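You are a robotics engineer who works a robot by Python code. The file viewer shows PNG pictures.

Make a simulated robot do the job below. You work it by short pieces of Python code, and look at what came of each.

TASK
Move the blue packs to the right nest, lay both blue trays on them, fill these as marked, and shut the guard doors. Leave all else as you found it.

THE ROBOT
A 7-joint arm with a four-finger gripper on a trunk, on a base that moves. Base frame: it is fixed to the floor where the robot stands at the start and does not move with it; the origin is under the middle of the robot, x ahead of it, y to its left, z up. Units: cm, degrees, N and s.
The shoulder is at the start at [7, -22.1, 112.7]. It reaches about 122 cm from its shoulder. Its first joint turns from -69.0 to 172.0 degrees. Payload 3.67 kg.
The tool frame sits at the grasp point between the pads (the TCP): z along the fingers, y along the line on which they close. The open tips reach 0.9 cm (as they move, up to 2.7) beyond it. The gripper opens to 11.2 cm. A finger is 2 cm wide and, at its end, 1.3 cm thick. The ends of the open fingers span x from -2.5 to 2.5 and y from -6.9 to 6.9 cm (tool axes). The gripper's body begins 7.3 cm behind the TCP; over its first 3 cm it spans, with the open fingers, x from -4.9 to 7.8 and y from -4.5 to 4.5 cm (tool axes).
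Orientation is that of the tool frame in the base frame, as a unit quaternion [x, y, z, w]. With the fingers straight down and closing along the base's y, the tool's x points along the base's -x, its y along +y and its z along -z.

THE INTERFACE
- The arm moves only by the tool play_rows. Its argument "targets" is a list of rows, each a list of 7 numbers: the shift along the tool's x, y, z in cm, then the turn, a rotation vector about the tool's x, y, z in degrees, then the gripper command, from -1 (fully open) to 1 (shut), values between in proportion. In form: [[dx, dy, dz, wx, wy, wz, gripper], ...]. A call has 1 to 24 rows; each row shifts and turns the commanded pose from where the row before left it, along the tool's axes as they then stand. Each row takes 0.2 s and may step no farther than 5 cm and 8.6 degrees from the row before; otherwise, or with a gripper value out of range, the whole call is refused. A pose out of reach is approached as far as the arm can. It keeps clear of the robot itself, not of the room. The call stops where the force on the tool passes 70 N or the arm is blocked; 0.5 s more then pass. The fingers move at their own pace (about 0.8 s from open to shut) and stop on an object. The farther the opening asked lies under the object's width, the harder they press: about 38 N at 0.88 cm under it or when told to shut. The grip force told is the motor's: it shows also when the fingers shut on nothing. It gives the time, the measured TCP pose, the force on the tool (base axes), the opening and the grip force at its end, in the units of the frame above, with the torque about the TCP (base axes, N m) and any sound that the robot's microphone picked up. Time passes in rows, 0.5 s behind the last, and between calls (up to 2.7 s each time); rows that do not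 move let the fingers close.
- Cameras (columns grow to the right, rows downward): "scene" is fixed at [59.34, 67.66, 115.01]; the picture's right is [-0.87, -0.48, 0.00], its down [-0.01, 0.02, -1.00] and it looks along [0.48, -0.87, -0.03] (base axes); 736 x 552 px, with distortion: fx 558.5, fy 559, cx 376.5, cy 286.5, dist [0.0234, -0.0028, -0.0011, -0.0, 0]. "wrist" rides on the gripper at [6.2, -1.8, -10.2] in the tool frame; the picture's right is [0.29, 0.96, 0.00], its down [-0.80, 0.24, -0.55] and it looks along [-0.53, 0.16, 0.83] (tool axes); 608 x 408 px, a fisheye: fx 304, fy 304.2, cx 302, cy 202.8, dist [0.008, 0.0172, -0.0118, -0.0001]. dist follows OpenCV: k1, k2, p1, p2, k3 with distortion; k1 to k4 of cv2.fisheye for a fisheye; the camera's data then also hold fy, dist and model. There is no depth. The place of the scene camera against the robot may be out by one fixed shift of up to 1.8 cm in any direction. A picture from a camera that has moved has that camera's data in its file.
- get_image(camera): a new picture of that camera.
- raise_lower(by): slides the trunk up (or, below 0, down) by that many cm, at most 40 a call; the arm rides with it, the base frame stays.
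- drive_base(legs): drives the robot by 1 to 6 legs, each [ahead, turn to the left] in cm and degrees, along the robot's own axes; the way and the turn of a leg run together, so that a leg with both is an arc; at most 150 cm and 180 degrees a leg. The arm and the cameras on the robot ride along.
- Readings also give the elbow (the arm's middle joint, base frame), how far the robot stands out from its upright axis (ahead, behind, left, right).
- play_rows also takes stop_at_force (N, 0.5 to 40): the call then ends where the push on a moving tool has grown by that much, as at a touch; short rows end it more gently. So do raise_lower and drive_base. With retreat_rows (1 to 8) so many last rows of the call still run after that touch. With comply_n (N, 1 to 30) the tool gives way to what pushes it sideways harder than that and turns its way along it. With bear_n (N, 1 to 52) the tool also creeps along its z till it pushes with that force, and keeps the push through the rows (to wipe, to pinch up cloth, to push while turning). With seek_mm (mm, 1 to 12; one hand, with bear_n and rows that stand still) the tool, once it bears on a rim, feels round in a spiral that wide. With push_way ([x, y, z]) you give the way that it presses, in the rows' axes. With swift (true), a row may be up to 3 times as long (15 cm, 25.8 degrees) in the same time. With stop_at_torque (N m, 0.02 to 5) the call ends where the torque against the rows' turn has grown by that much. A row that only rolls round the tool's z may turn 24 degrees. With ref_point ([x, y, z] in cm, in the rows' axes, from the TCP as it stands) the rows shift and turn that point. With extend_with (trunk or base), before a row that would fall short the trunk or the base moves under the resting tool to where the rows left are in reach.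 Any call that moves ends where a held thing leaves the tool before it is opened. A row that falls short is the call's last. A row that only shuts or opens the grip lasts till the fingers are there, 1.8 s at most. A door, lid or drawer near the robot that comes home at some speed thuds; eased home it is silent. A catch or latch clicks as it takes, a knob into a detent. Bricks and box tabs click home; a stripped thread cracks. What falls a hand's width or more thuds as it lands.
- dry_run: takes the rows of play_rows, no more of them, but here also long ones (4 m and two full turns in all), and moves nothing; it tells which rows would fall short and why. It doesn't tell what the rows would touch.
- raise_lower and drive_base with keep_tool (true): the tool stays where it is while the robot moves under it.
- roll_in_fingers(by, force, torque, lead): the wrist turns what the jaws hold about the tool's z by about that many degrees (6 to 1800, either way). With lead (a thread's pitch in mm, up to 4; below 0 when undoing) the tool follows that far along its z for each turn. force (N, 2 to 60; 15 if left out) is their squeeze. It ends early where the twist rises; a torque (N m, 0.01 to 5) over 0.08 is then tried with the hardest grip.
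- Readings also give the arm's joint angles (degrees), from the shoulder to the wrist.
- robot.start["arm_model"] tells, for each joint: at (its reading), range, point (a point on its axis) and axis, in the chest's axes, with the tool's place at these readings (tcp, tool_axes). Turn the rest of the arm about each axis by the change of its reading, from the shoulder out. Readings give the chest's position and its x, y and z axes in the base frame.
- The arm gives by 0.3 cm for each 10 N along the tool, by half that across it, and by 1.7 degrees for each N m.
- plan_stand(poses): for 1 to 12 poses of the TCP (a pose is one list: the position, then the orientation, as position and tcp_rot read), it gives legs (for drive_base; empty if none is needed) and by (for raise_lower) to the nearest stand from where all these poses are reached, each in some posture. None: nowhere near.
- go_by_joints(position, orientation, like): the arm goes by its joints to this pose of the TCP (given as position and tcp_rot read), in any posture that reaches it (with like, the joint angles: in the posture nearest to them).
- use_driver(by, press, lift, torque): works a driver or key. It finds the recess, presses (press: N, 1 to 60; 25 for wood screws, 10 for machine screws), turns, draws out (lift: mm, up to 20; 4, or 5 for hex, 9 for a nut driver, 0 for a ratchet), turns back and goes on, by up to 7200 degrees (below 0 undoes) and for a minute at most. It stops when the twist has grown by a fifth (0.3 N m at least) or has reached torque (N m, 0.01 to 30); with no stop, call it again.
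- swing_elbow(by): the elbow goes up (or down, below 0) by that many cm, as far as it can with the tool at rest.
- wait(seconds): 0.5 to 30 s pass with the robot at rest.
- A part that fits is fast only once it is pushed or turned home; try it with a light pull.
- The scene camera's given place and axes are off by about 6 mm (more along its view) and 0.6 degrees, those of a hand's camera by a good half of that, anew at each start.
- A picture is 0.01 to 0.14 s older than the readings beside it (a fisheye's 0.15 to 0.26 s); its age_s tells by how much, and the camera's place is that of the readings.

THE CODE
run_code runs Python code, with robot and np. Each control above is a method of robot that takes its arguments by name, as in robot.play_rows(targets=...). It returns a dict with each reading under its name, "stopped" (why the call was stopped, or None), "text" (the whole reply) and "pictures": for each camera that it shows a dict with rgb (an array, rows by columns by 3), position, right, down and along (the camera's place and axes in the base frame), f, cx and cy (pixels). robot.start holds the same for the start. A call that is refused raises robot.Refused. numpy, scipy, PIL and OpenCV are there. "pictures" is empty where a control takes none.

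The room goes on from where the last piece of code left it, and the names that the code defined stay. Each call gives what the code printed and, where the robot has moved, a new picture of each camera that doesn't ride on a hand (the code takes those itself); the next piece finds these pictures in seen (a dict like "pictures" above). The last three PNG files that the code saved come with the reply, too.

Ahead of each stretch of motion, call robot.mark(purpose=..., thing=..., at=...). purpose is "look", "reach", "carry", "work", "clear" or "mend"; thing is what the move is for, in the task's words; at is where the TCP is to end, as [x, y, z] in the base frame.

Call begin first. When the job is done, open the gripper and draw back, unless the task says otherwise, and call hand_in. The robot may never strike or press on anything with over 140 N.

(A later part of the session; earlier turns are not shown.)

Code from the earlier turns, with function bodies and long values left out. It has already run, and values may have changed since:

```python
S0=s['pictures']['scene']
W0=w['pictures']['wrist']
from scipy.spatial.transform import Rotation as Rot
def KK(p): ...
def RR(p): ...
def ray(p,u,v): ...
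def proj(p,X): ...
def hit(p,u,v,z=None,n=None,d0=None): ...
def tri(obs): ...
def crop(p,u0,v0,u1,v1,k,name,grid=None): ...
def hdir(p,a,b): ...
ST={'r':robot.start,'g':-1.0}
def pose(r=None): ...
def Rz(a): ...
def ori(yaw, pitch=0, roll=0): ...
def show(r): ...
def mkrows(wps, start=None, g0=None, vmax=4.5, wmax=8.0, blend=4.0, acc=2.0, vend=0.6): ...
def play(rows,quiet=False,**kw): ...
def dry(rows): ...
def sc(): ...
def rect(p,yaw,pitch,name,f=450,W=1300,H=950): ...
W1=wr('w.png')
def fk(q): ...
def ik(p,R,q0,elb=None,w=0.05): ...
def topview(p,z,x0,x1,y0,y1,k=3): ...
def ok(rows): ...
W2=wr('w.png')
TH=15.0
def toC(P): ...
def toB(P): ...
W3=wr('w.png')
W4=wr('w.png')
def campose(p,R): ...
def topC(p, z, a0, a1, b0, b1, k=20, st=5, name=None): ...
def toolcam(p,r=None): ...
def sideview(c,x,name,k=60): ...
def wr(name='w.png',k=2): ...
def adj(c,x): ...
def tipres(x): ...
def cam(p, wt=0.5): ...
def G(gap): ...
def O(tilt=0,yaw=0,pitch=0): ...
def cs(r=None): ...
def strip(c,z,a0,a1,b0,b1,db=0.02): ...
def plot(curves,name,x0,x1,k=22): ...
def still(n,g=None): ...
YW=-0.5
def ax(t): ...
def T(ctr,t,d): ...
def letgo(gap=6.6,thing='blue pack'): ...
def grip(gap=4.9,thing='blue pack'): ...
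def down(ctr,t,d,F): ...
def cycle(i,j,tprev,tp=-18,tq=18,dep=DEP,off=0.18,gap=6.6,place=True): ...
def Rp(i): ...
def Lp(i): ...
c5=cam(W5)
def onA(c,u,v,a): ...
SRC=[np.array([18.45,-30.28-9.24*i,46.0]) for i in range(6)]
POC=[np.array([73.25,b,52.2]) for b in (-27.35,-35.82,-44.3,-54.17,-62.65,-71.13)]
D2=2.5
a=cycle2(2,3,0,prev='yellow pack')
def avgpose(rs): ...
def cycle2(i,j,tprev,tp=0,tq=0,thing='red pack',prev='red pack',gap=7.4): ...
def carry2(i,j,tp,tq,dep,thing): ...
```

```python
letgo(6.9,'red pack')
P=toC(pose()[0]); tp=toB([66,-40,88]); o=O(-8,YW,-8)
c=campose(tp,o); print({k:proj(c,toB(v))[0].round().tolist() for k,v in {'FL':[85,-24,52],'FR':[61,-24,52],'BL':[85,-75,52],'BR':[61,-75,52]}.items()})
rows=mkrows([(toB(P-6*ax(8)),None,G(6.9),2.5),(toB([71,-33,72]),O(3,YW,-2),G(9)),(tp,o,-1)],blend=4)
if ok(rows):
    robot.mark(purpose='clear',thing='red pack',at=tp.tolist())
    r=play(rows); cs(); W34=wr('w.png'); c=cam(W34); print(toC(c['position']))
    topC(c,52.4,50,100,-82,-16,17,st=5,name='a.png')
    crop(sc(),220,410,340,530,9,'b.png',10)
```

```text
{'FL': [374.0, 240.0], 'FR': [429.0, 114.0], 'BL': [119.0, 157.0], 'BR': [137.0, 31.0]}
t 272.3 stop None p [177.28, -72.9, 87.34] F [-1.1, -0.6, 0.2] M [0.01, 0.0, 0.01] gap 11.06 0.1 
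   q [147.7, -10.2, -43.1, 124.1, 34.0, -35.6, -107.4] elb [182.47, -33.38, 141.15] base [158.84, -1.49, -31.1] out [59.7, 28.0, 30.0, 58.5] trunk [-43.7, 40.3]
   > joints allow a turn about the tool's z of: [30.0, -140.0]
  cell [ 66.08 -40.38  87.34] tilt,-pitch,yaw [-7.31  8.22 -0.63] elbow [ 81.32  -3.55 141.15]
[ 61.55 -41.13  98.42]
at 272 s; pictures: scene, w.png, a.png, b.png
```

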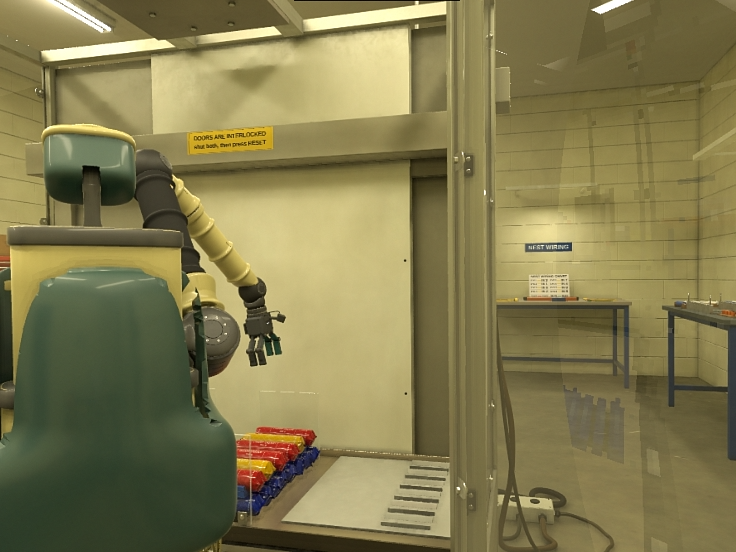

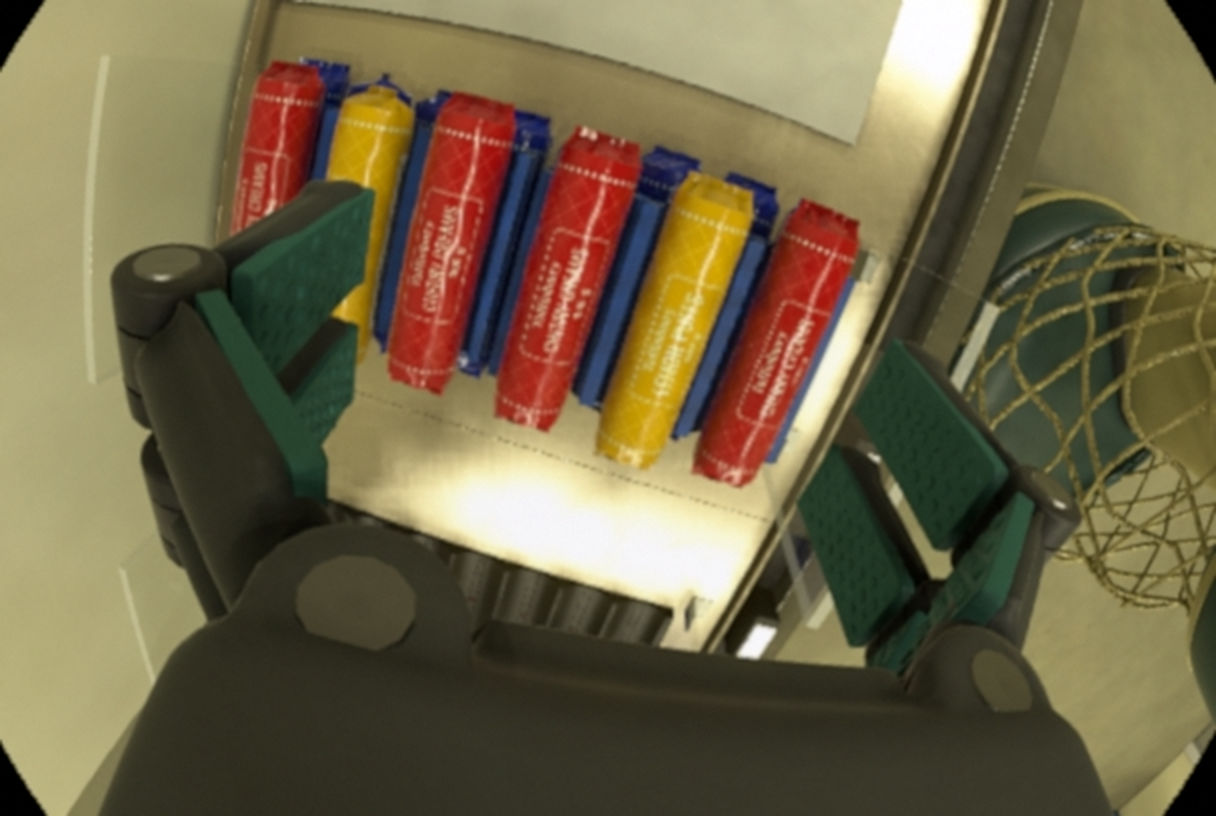

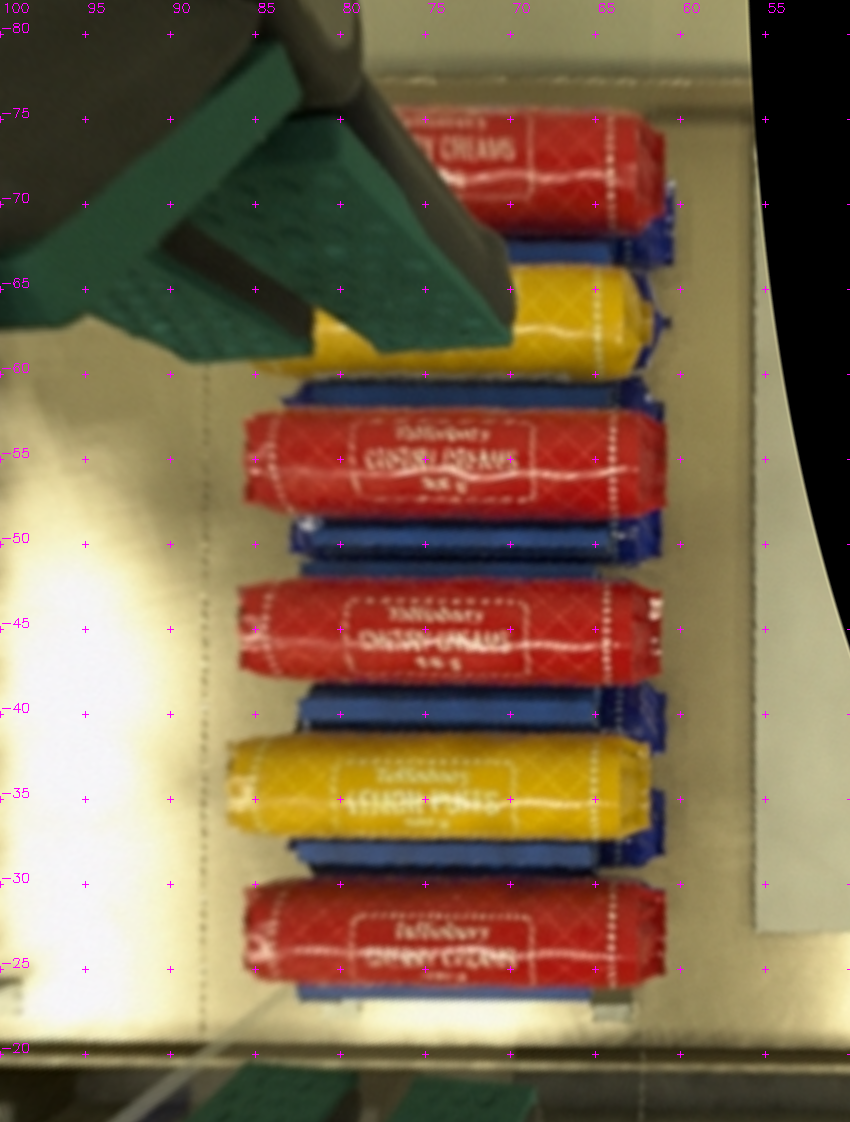

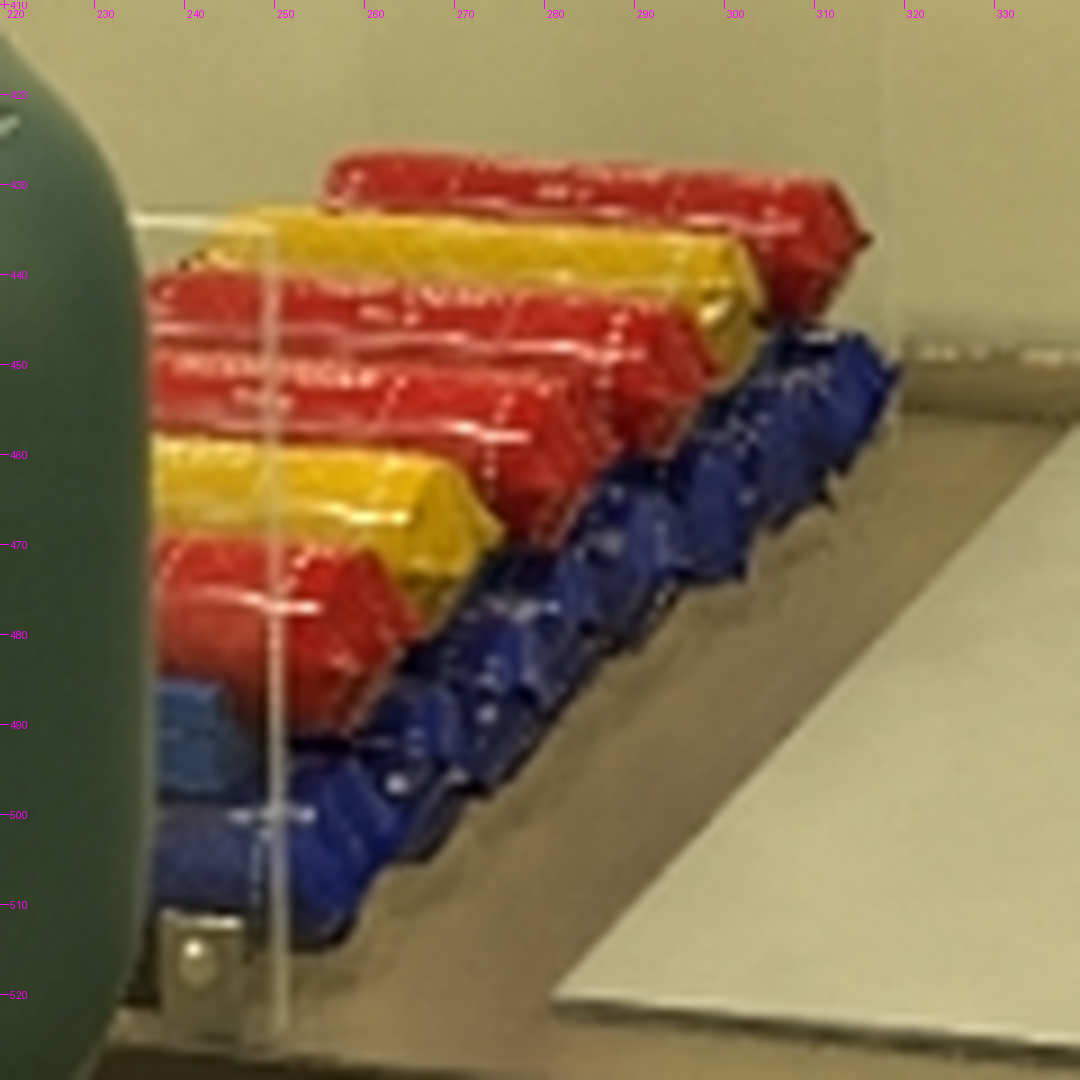

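```python
rect(W4,10,-30,'a.png',f=800)
crop(W1,200,0,320,320,4,'b.png',10)
crop(S0,425,0,525,552,3,'c.png',20)
c0_,c1_,c2_=cam(W0),cam(W1),cam(W2)
print('door corner',toC(tri([(c0_,487,34),(c1_,290,76),(c2_,220,28)])[0]))
print('hinge side',toC(hit(c0_,231,126,z=43)),toC(hit(c0_,231,126,z=45)),toC(hit(c0_,231,126,z=47)))
print('hinge',toC(tri([(c0_,206,141),(S0,471,501)])[0]))
print('strike',toC(tri([(c0_,466,49),(c1_,260,53)])[0]))
for uv in [(346.3,238.3),(361.8,213.5),(301,315),(317,298)]: print('catch',toC(hit(c5,*uv,z=45.5)))
```

```text
door corner [-36.62  81.77  42.52]
hinge side [ 1.15 -0.57 43.  ] [ 0.45 -0.09 45.  ] [-0.25  0.38 47.  ]
hinge [-1.6  -3.25 62.24]
strike [-29.76  73.4   44.86]
catch [ 88.36 -10.87  45.5 ]
catch [ 81.68 -10.57  45.5 ]
catch [113.22 -10.86  45.5 ]
catch [105.79  -9.66  45.5 ]
at 272 s; pictures: a.png, b.png, c.png
```

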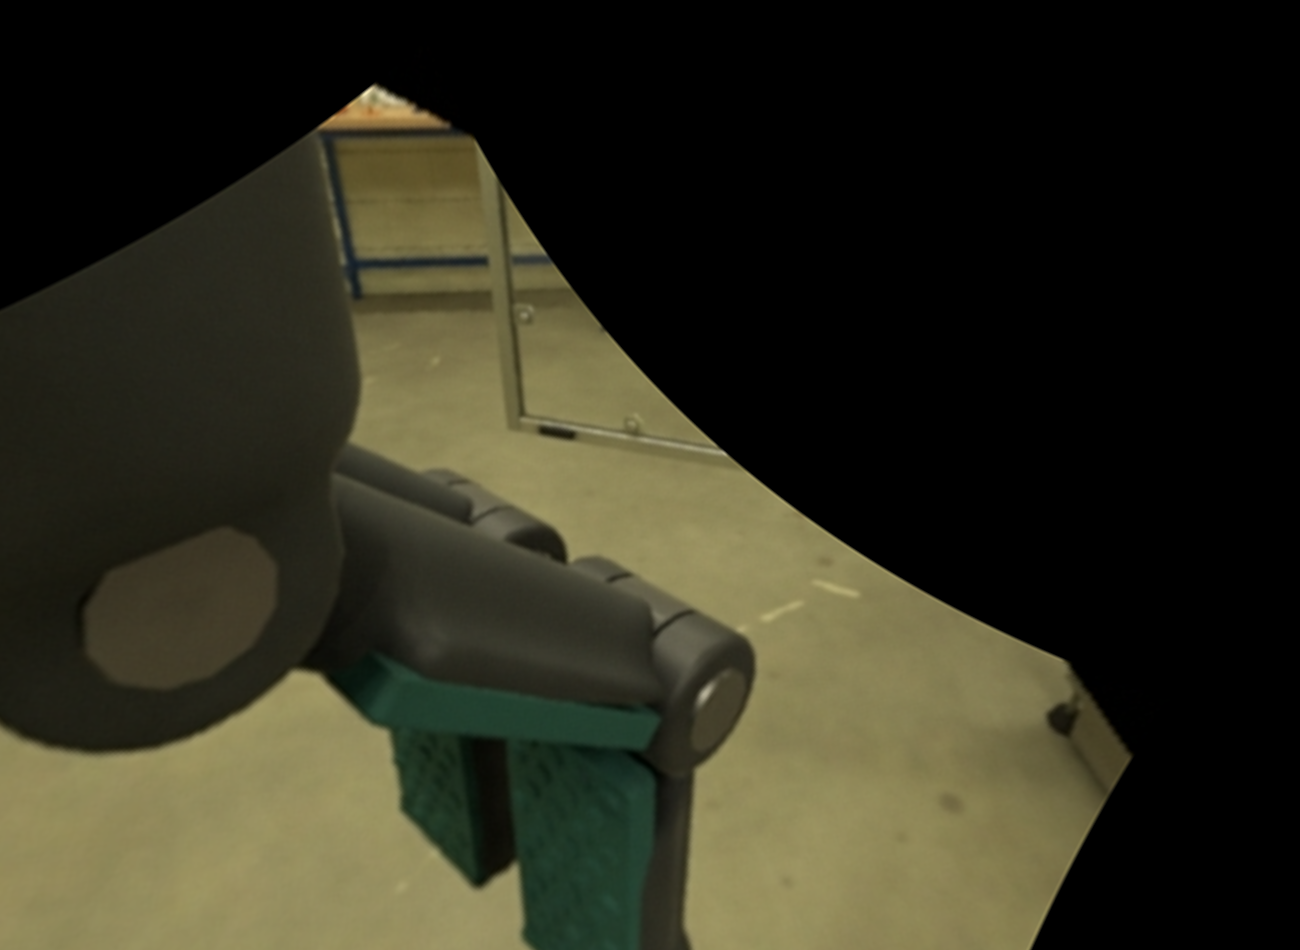

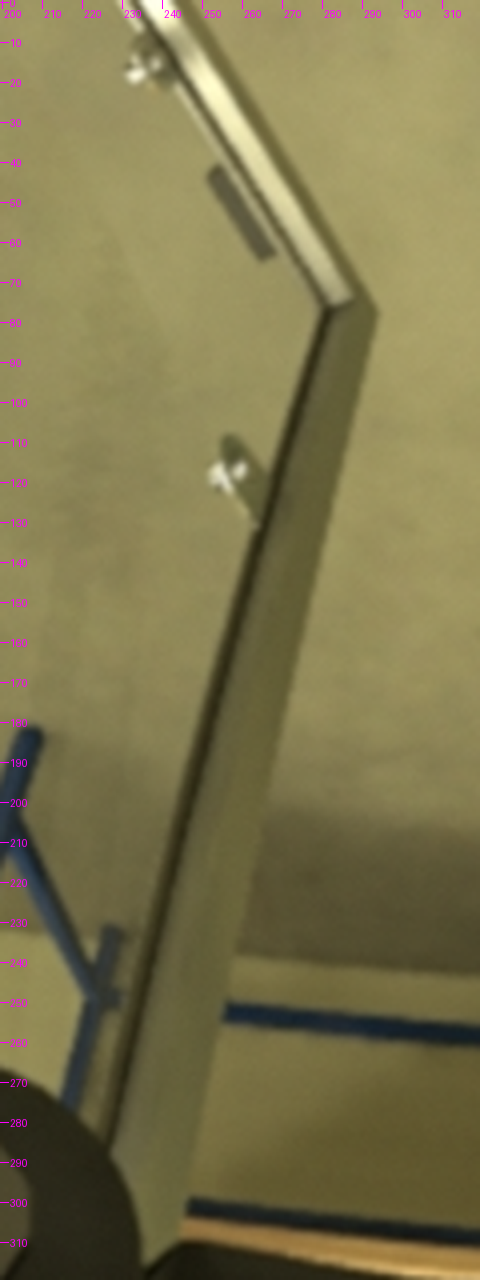

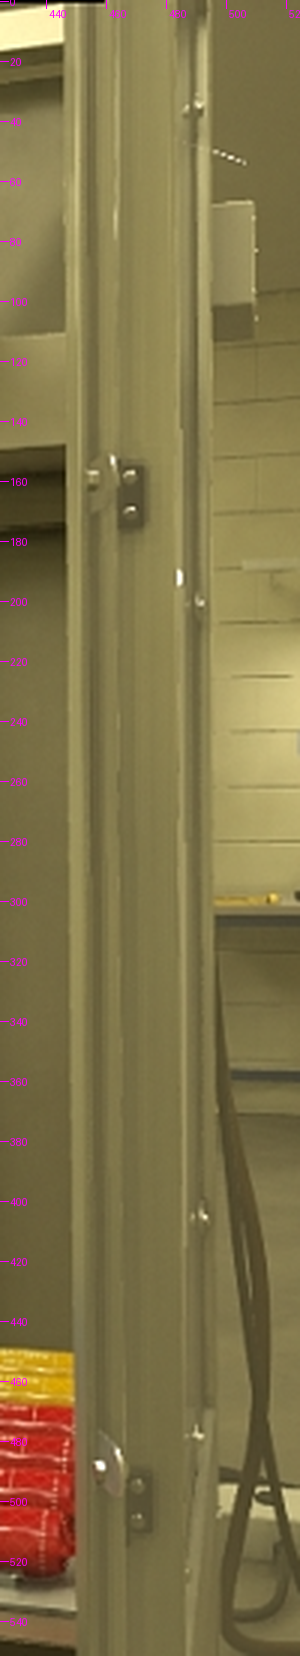

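```python
def base(r=None):
    x,y,h=(r or ST['r'])['robot x, y, heading']; return np.array([x,y,0.]),h
def rel(v):
    o,h=base(); return o+Rz(h).apply(v)
def baseC(): o,h=base(); return toC(o)[:2].round(1).tolist(),round(h-TH,1)
o,h=base()
for v,dy in [([72,-15,92],-10),([72,-15,92],0),([76,-22,92],-10)]:
    tp=rel(v); print(v,toC(tp)); d=dry(mkrows([(tp,ori(h+dy,60),1.0)]))
c3=cam(W3)
for z in (84,88,92): print(toC(hit(c3,45,201,z=z)),toC(hit(c3,250,247,z=z)))
print(toC(tri([(c3,38,205),(cam(W4),588,308)])[0]))
```

```text
[72, -15, 92] [105.87 -28.91  92.  ]
13 every row is in reach
[72, -15, 92] [105.87 -28.91  92.  ]
12 would fall short: row 11, 12 (row 11: the arm would meet the robot's body; short by 2.9 cm and 6.0 degrees; another posture of the arm reaches the last pose; with extend_with the robot looks for a place from which the rows are in reach)
[76, -22, 92] [103.6  -36.65  92.  ]
13 every row is in reach
[ 25.1 174.   84. ] [ -8.76 173.03  84.  ]
[ 20.68 170.11  88.  ] [ -8.71 169.27  88.  ]
[ 16.27 166.23  92.  ] [ -8.66 165.51  92.  ]
[ 32.8  180.04  77.72]
at 272 s; pictures: scene
```

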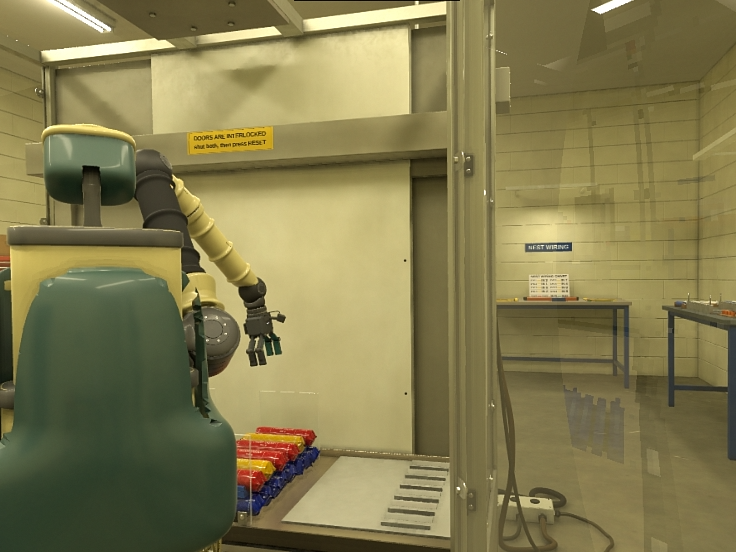

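```python
tp=rel([76,-26,90]); rows=mkrows([(tp,ori(h-12,60),1.0)])
if ok(rows):
    robot.mark(purpose='clear',thing='right guard door',at=tp.tolist())
    r=play(rows); cs(); W35=wr('w.png'); print(baseC())
```

```text
t 275.7 stop None p [210.49, -62.99, 90.31] F [0.5, -0.9, -0.1] M [0.01, -0.04, -0.02] gap 0.01 31.1 
   q [145.2, 35.5, 23.9, 128.4, 36.7, 55.3, -56.7] elb [161.99, -63.11, 132.73] base [158.83, -1.49, -31.1] out [79.6, 28.0, 30.0, 60.4] trunk [-43.7, 40.3]
   > joints allow a turn about the tool's z of: [270.0, -150.0]
  cell [100.72 -39.4   90.31] tilt,-pitch,yaw [  0.68 -60.04 -58.33] elbow [ 53.85 -26.97 132.73]
([66.7, 33.4], -46.1)
at 276 s; pictures: scene, w.png
```

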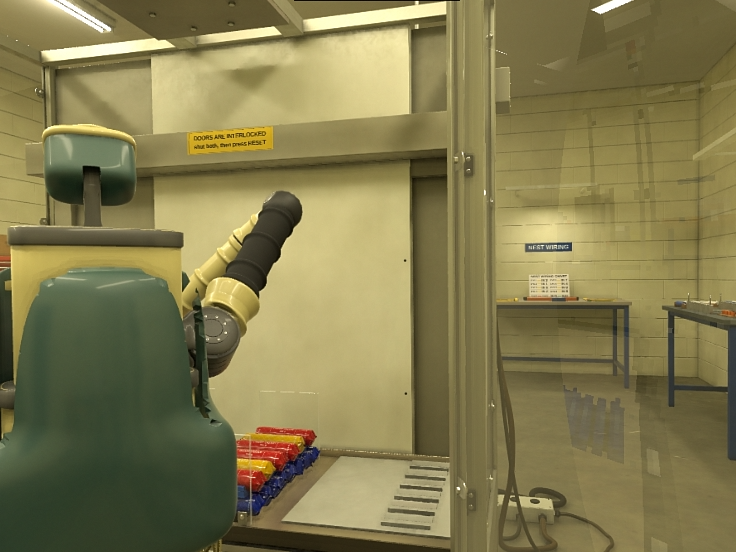

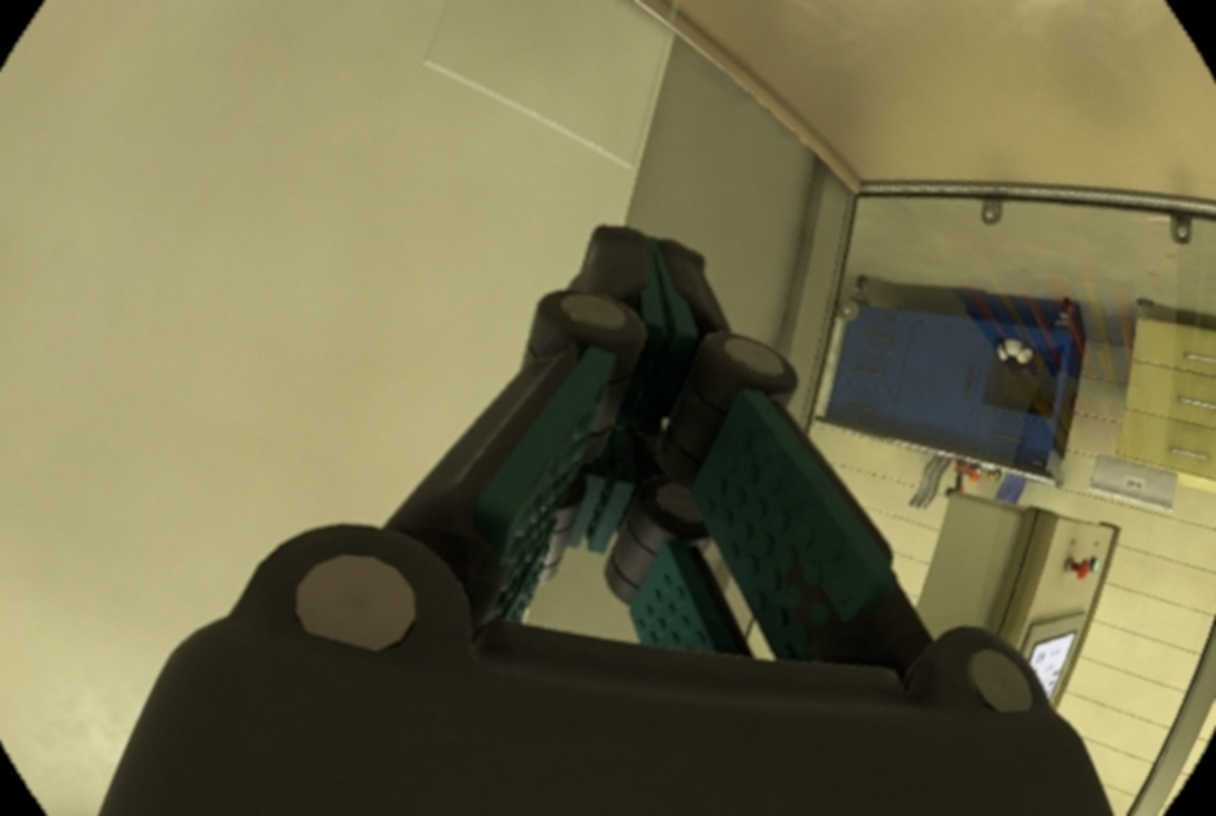

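```python
robot.mark(purpose='reach',thing='right guard door',at=toB([37,76,90]).tolist())
r=robot.drive_base(legs=[[0,-34],[-40,-10],[-78,0]]); ST['r']=r; show(r); cs(); print(baseC())
W36=wr('w.png'); rect(W36,-85,-5,'a.png',f=380)
```

```text
t 283.6 stop None p [119.09, 31.26, 90.3] F [-0.2, -0.6, -0.1] M [0.01, 0.01, -0.01] gap 0.01 31.3 
   q [145.3, 35.4, 23.9, 128.4, 36.6, 55.2, -56.7] elb [84.37, 65.24, 132.67] base [125.3, 111.24, -75.1] out [79.6, 28.0, 30.0, 60.3] trunk [-43.7, 40.3]
  cell [36.83 75.29 90.3 ] tilt,-pitch,yaw [   0.52  -60.03 -102.49] elbow [ 12.09 117.1  132.67]
([63.5, 150.9], -90.1)
at 284 s; pictures: scene, w.png, a.png
```

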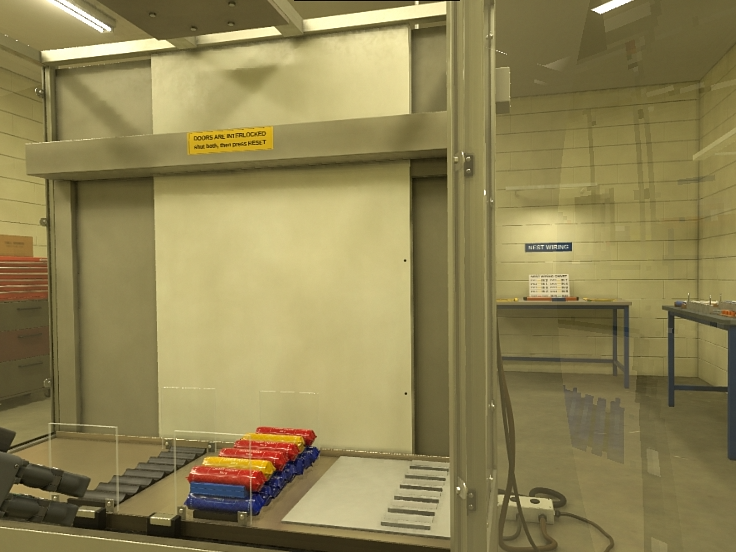

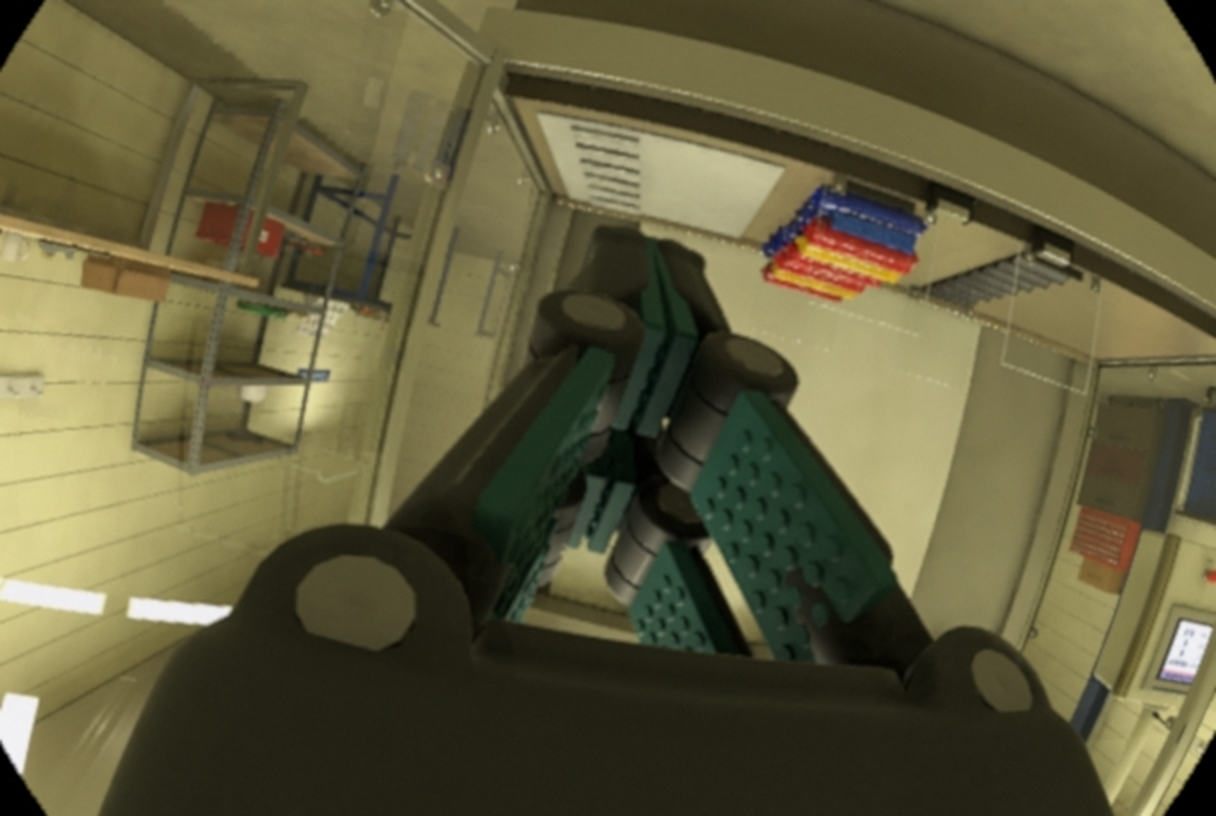

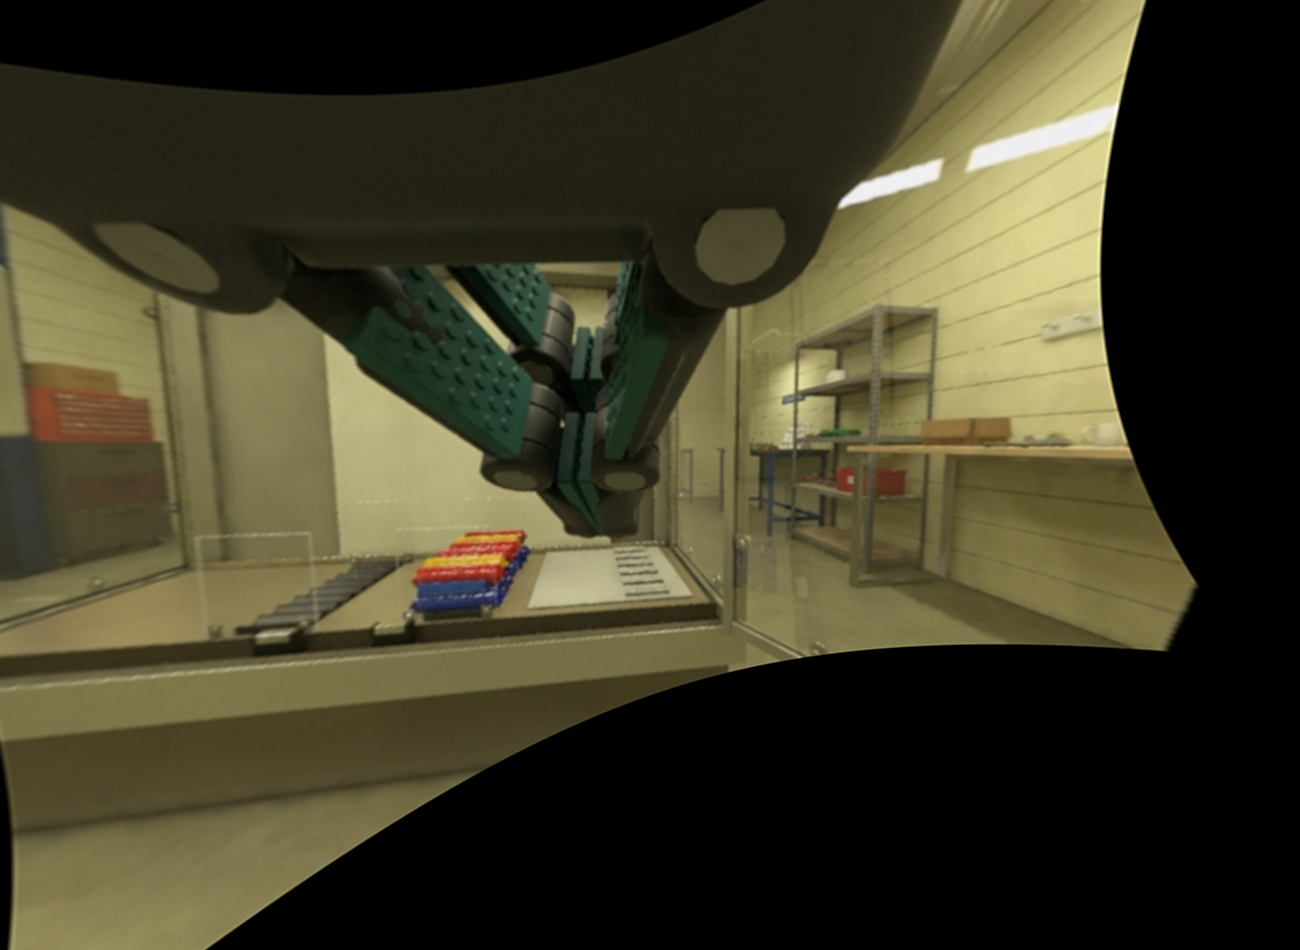

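```python
ZD=86.0
def DP(tip,phi,z=ZD,pitch=60):
    # pose from the place of the finger tips (cell a,b) and the hand's heading phi
    R=ori(TH+phi,pitch); return toB([tip[0],tip[1],z])-R.apply([0,0,2.6]),R
rows=mkrows([(*DP([5,89],-104),None),(*DP([-25,95],-105),None),(*DP([-42,93],-105),None,3.0)],blend=6)
if ok(rows):
    robot.mark(purpose='reach',thing='right guard door',at=DP([-43,77],-105)[0].tolist())
    r=play(rows); cs(); W37=wr('w.png'); c37=cam(W37); print(toC(c37['position']))
    print(proj(c37,toB([[-38,81.2,70],[-35.2,82.4,70],[-38,81.2,76],[-35.2,82.4,76]])))
```

```text
t 288.9 stop None p [37.73, 30.27, 86.65] F [0.5, 0.2, -0.3] M [-0.09, 0.02, -0.04] gap 0.01 31.1 
   q [144.7, 42.4, -60.6, 78.9, -82.9, 52.6, 60.3] elb [74.8, 67.61, 127.32] base [125.31, 111.2, -75.1] out [59.9, 28.0, 30.1, 107.7] trunk [-43.7, 40.3]
   > joints allow a turn about the tool's z of: [110.0, -320.0]
  cell [-42.01  95.39  86.65] tilt,-pitch,yaw [   0.94  -59.98 -105.83] elbow [  3.46 121.87 127.32]
[-41.05 107.26  86.57]
[[406.02  35.59]
 [437.47  37.73]
 [396.16  90.74]
 [429.36  94.83]]
at 289 s; pictures: scene, w.png
```

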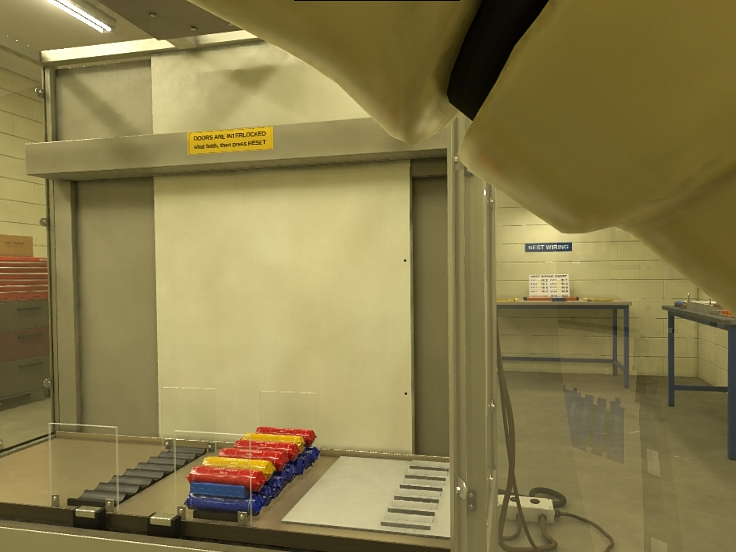

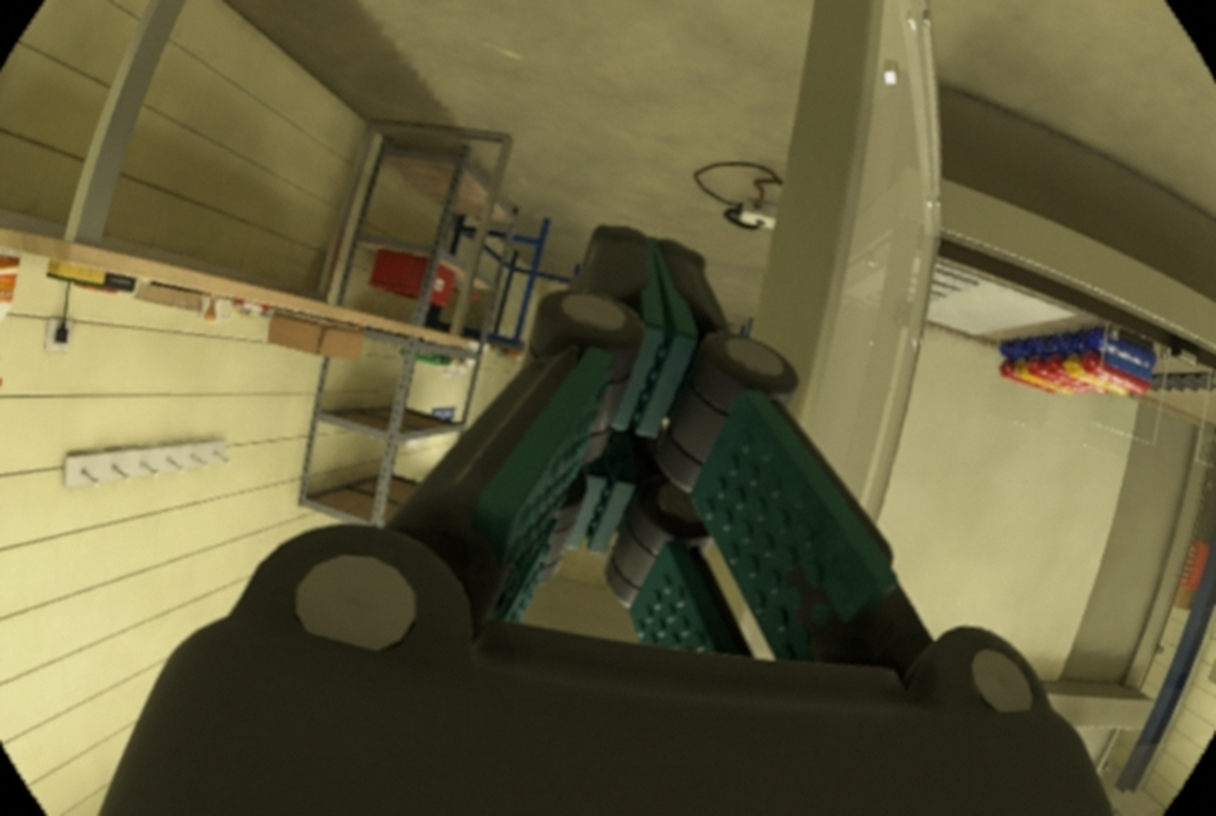

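```python
HR=np.array([1.5,-4.3]); RD=94.2
def uv(a): return np.array([np.cos(np.radians(a)),np.sin(np.radians(a))])
def phiR(th): return float(np.interp(th,[0,30,60,115],[-80,-88,-103,-105]))
def tipR(th):
    ph=phiR(th); al=(ph+360-(th+180))   # >0: tip bears on the face
    if al<0: return HR+RD*uv(th)+4.5*uv(ph)+1.9*uv(ph-90)
    return HR+(RD-4.5)*uv(th)+np.interp(al,[0,15,90],[1.9,1.2,0.6])*uv(th+90)
def PR(th,v=3.0): return (*DP(tipR(th),phiR(th)),None,v)
robot.mark(purpose='reach',thing='right guard door',at=PR(116)[0].tolist())
rows=mkrows([(*DP(tipR(116.5)-9*uv(-105),-105),None,2.5),PR(116.2,2.0)],blend=2)
if ok(rows):
    r=play(rows); cs()
    robot.mark(purpose='work',thing='right guard door',at=PR(35)[0].tolist())
    r=play(mkrows([PR(114,0.6),PR(112,0.6)],blend=0,vend=0.5),stop_at_force=20); cs(); W38=wr('w.png')
```

```text
t 291.1 stop None p [41.73, 14.06, 87.66] F [-0.7, 0.6, 1.0] M [-0.08, -0.08, 0.04] gap 0.01 31.1 
   q [128.9, 41.4, -48.4, 60.1, -84.5, 45.9, 76.0] elb [77.72, 60.29, 120.54] base [125.31, 111.21, -75.1] out [76.7, 28.0, 30.0, 107.8] trunk [-43.7, 40.3]
   > joints allow a turn about the tool's z of: [90.0, -250.0]
  cell [-42.34  78.7   87.66] tilt,-pitch,yaw [  -0.78  -59.98 -104.45] elbow [  4.39 114.04 120.54]
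t 294.9 stop None p [47.26, 18.14, 87.64] F [-0.4, 0.0, 0.4] M [-0.02, -0.02, -0.01] gap 0.01 30.9 
   q [135.8, 38.4, -48.7, 73.6, -80.0, 44.5, 65.2] elb [79.59, 62.12, 125.16] base [125.32, 111.2, -75.1] out [74.1, 28.0, 30.0, 101.5] trunk [-43.7, 40.3]
   > joints allow a turn about the tool's z of: [100.0, -320.0]
  cell [-35.95  81.21  87.64] tilt,-pitch,yaw [  -0.61  -60.09 -104.27] elbow [  6.67 115.32 125.16]
at 295 s; pictures: scene, w.png
```

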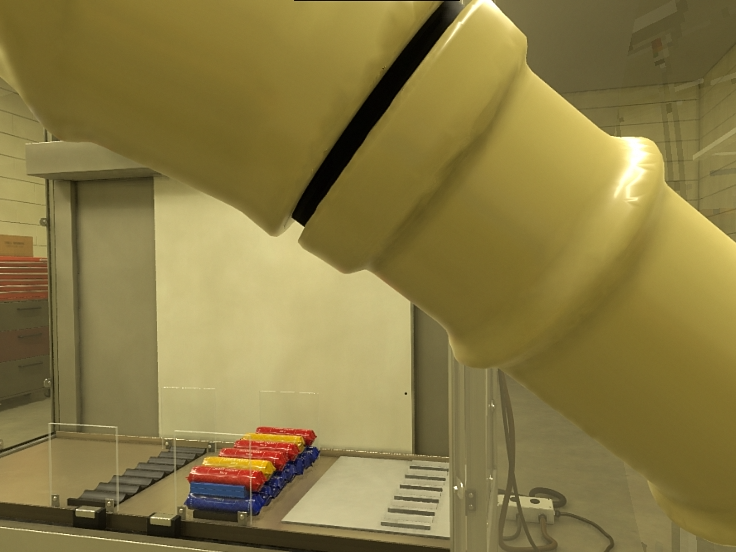

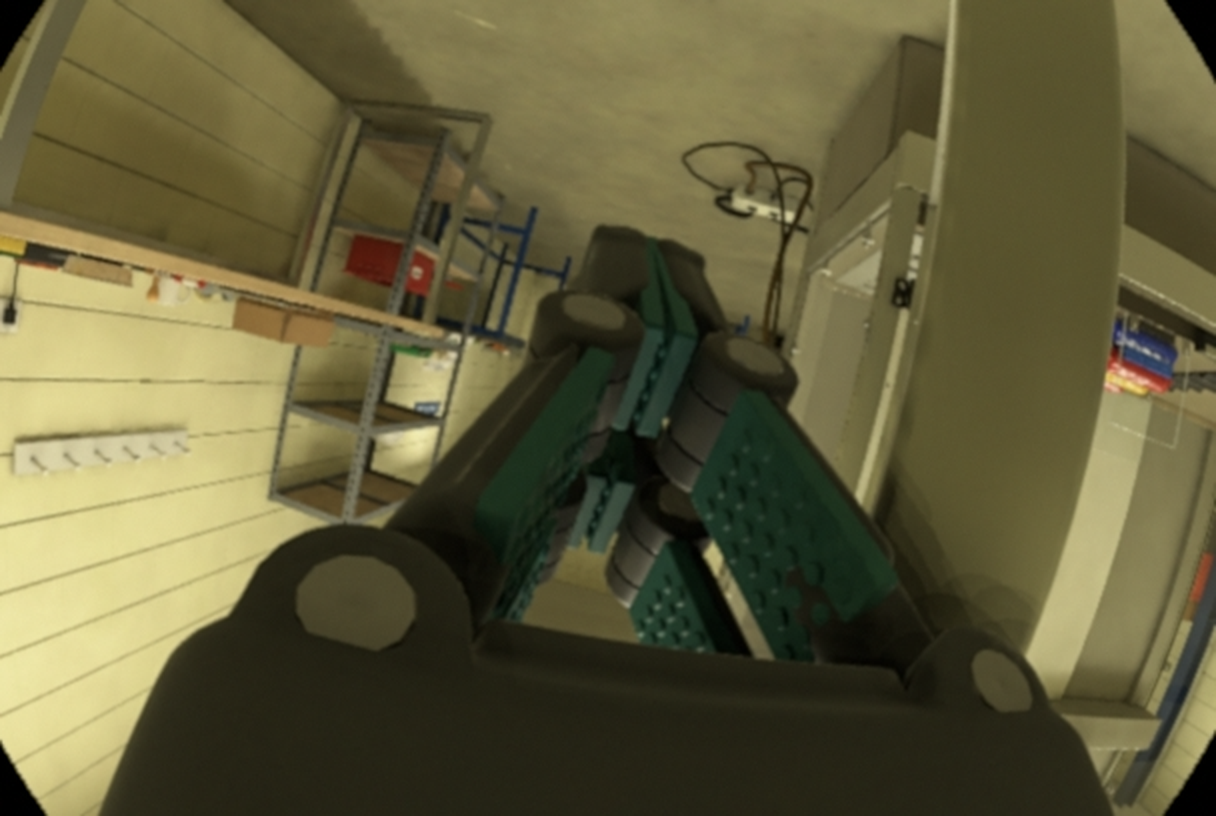

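```python
def edge(c,u,v,H,rad=RD):
    o=toC(c['position'])[:2]; d=Rz(-TH).apply(ray(c,u,v))[:2]; d/=np.linalg.norm(d)
    b=(o-H)@d; t=-b-np.sqrt(b*b-((o-H)@(o-H)-rad**2)); X=o+t*d
    return X,np.degrees(np.arctan2(*(X-H)[::-1]))
c38=cam(W38); print(toC(c38['position']))
print(edge(c38,472,60,HR),edge(c38,457,160,HR),edge(c38,562,60,HR),edge(c38,555,190,HR))
print(edge(c37,400,36,HR),edge(c37,435,36,HR))
ths=list(np.arange(110,70,-3.0))
rows=mkrows([PR(t) for t in ths],blend=0,acc=0.4,vend=0.5); print(len(rows),ok(rows))
rows2=mkrows([PR(t,30) for t in np.arange(110,33,-5.0)],vmax=40,wmax=60,acc=100,vend=30,blend=0); dry(rows2)
```

```text
[-34.99  93.12  87.56]
(array([-31.5 ,  83.93]), np.float64(110.5085241499506)) (array([-31.5 ,  83.93]), np.float64(110.50506125008918)) (array([-28.35,  85.04]), np.float64(108.47688133958147)) (array([-28.27,  85.07]), np.float64(108.42024390844917))
(array([-38.54,  80.97]), np.float64(115.1539857975866)) (array([-35.44,  82.35]), np.float64(113.09102897482674))
27 True
5 every row is in reach
at 295 s; pictures: scene
```

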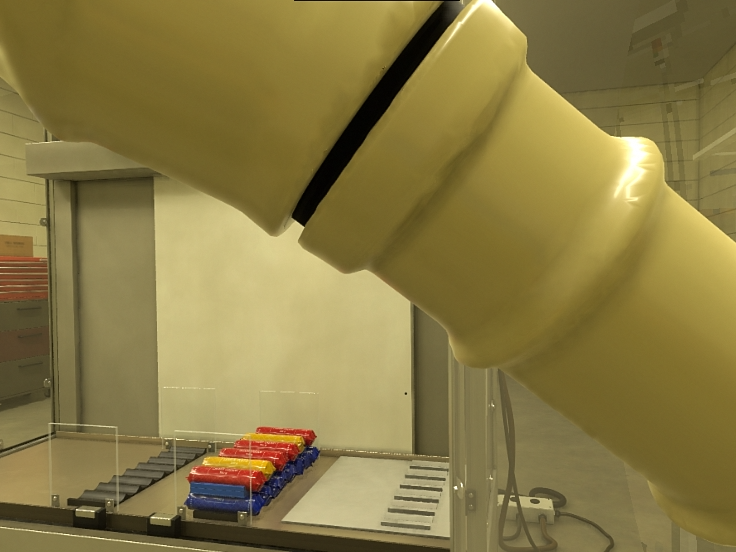

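```python
OV=3.5
def tipR(th):
    ph=phiR(th); al=(ph+360-(th+180))
    if al<0: return HR+RD*uv(th)+OV*uv(ph)+1.9*uv(ph-90)
    return HR+(RD-OV)*uv(th)+np.interp(al,[0,15,90],[1.9,1.2,0.6])*uv(th+90)
rows=mkrows([PR(t,3.5) for t in np.arange(109,69,-3.0)],blend=0,acc=0.5,vend=0.6); print(len(rows))
if ok(rows):
    r=play(rows); cs(); W39=wr('w.png')
```

```text
25
t 301.7 stop None p [112.01, 38.11, 87.48] F [-0.5, -0.3, 0.2] M [-0.02, 0.0, -0.02] gap 0.01 31.9 
   q [151.4, -12.0, -13.3, 138.6, -3.7, 44.3, 20.5] elb [122.17, 75.13, 142.05] base [125.32, 111.2, -75.1] out [71.4, 28.0, 30.0, 34.0] trunk [-43.7, 40.3]
   > joints allow a turn about the tool's z of: [250.0, 0.0]
  cell [31.77 83.74 87.48] tilt,-pitch,yaw [  -0.03  -60.02 -103.48] elbow [ 51.16 116.87 142.05]
at 302 s; pictures: scene, w.png
```

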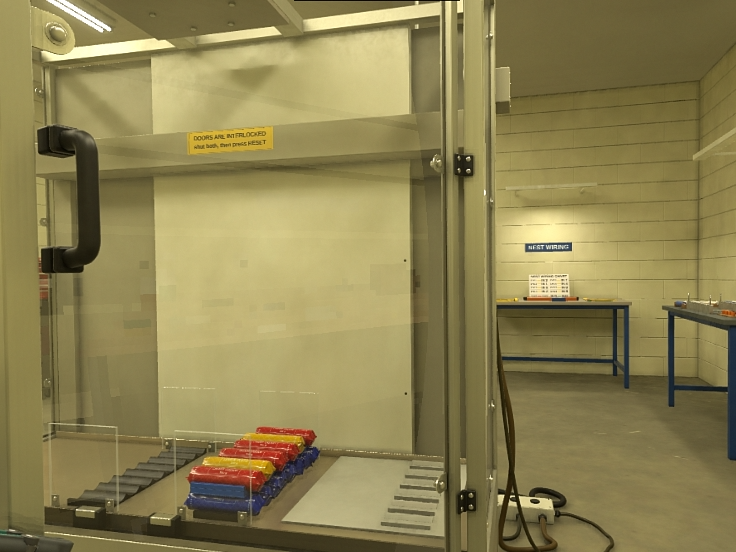

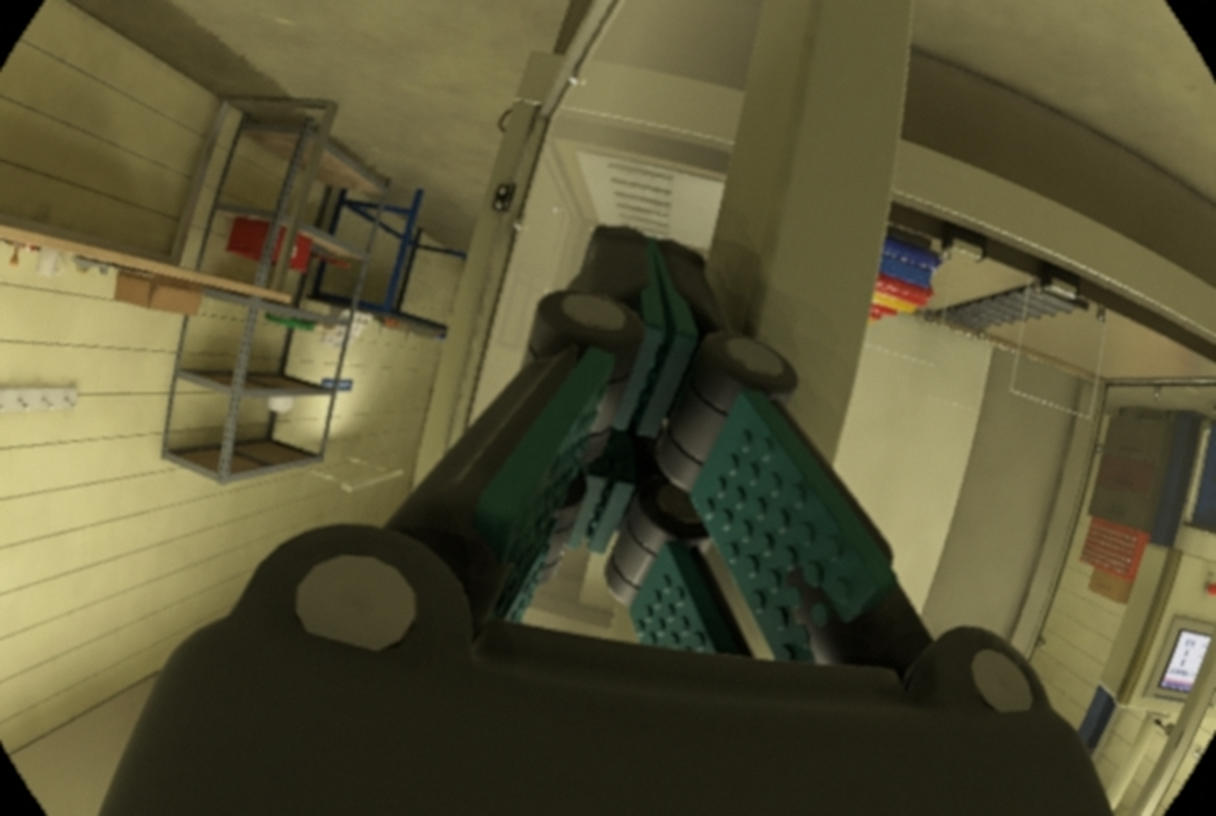

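```python
c39=cam(W39); print(edge(c39,398,80,HR),edge(c39,452,80,HR))
rows=mkrows([PR(t,3.5) for t in np.arange(67,33,-3.0)],blend=0,acc=0.5,vend=0.6); d=dry(rows)
```

```text
(array([33.96, 84.13]), np.float64(69.84159205868761)) (array([36.56, 83.13]), np.float64(68.14954271193702))
21 every row is in reach
at 302 s; pictures: scene
```

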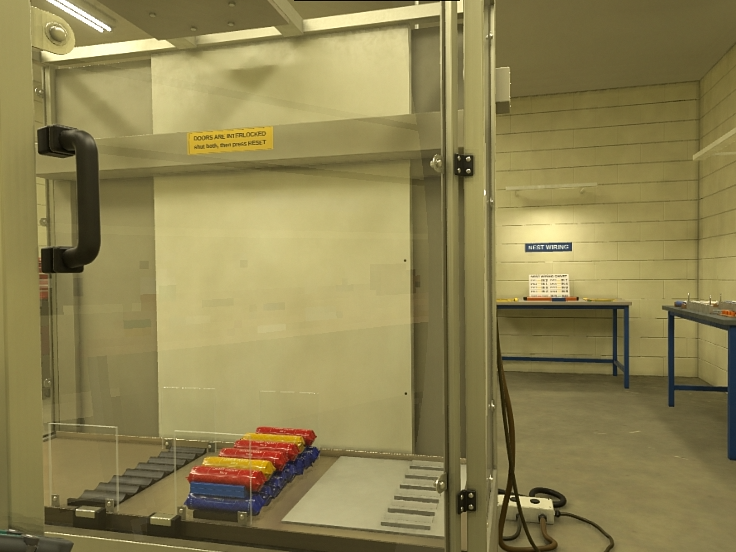

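```python
r=play(rows); cs(); W40=wr('w.png'); print(baseC())
```

```text
t 306.4 stop None p [163.91, 16.41, 87.41] F [-0.5, 0.8, -0.1] M [0.01, -0.03, -0.02] gap 0.01 31.1 
   q [124.9, -11.2, 27.5, 75.4, 67.0, 31.9, -66.0] elb [127.56, 59.91, 125.39] base [125.32, 111.2, -75.1] out [105.3, 28.0, 30.0, 30.0] trunk [-43.7, 40.3]
   > joints allow a turn about the tool's z of: [310.0, -40.0]
  cell [76.28 49.35 87.41] tilt,-pitch,yaw [  0.18 -59.65 -90.11] elbow [ 52.43 100.77 125.39]
([63.5, 150.9], -90.1)
at 306 s; pictures: scene, w.png
```

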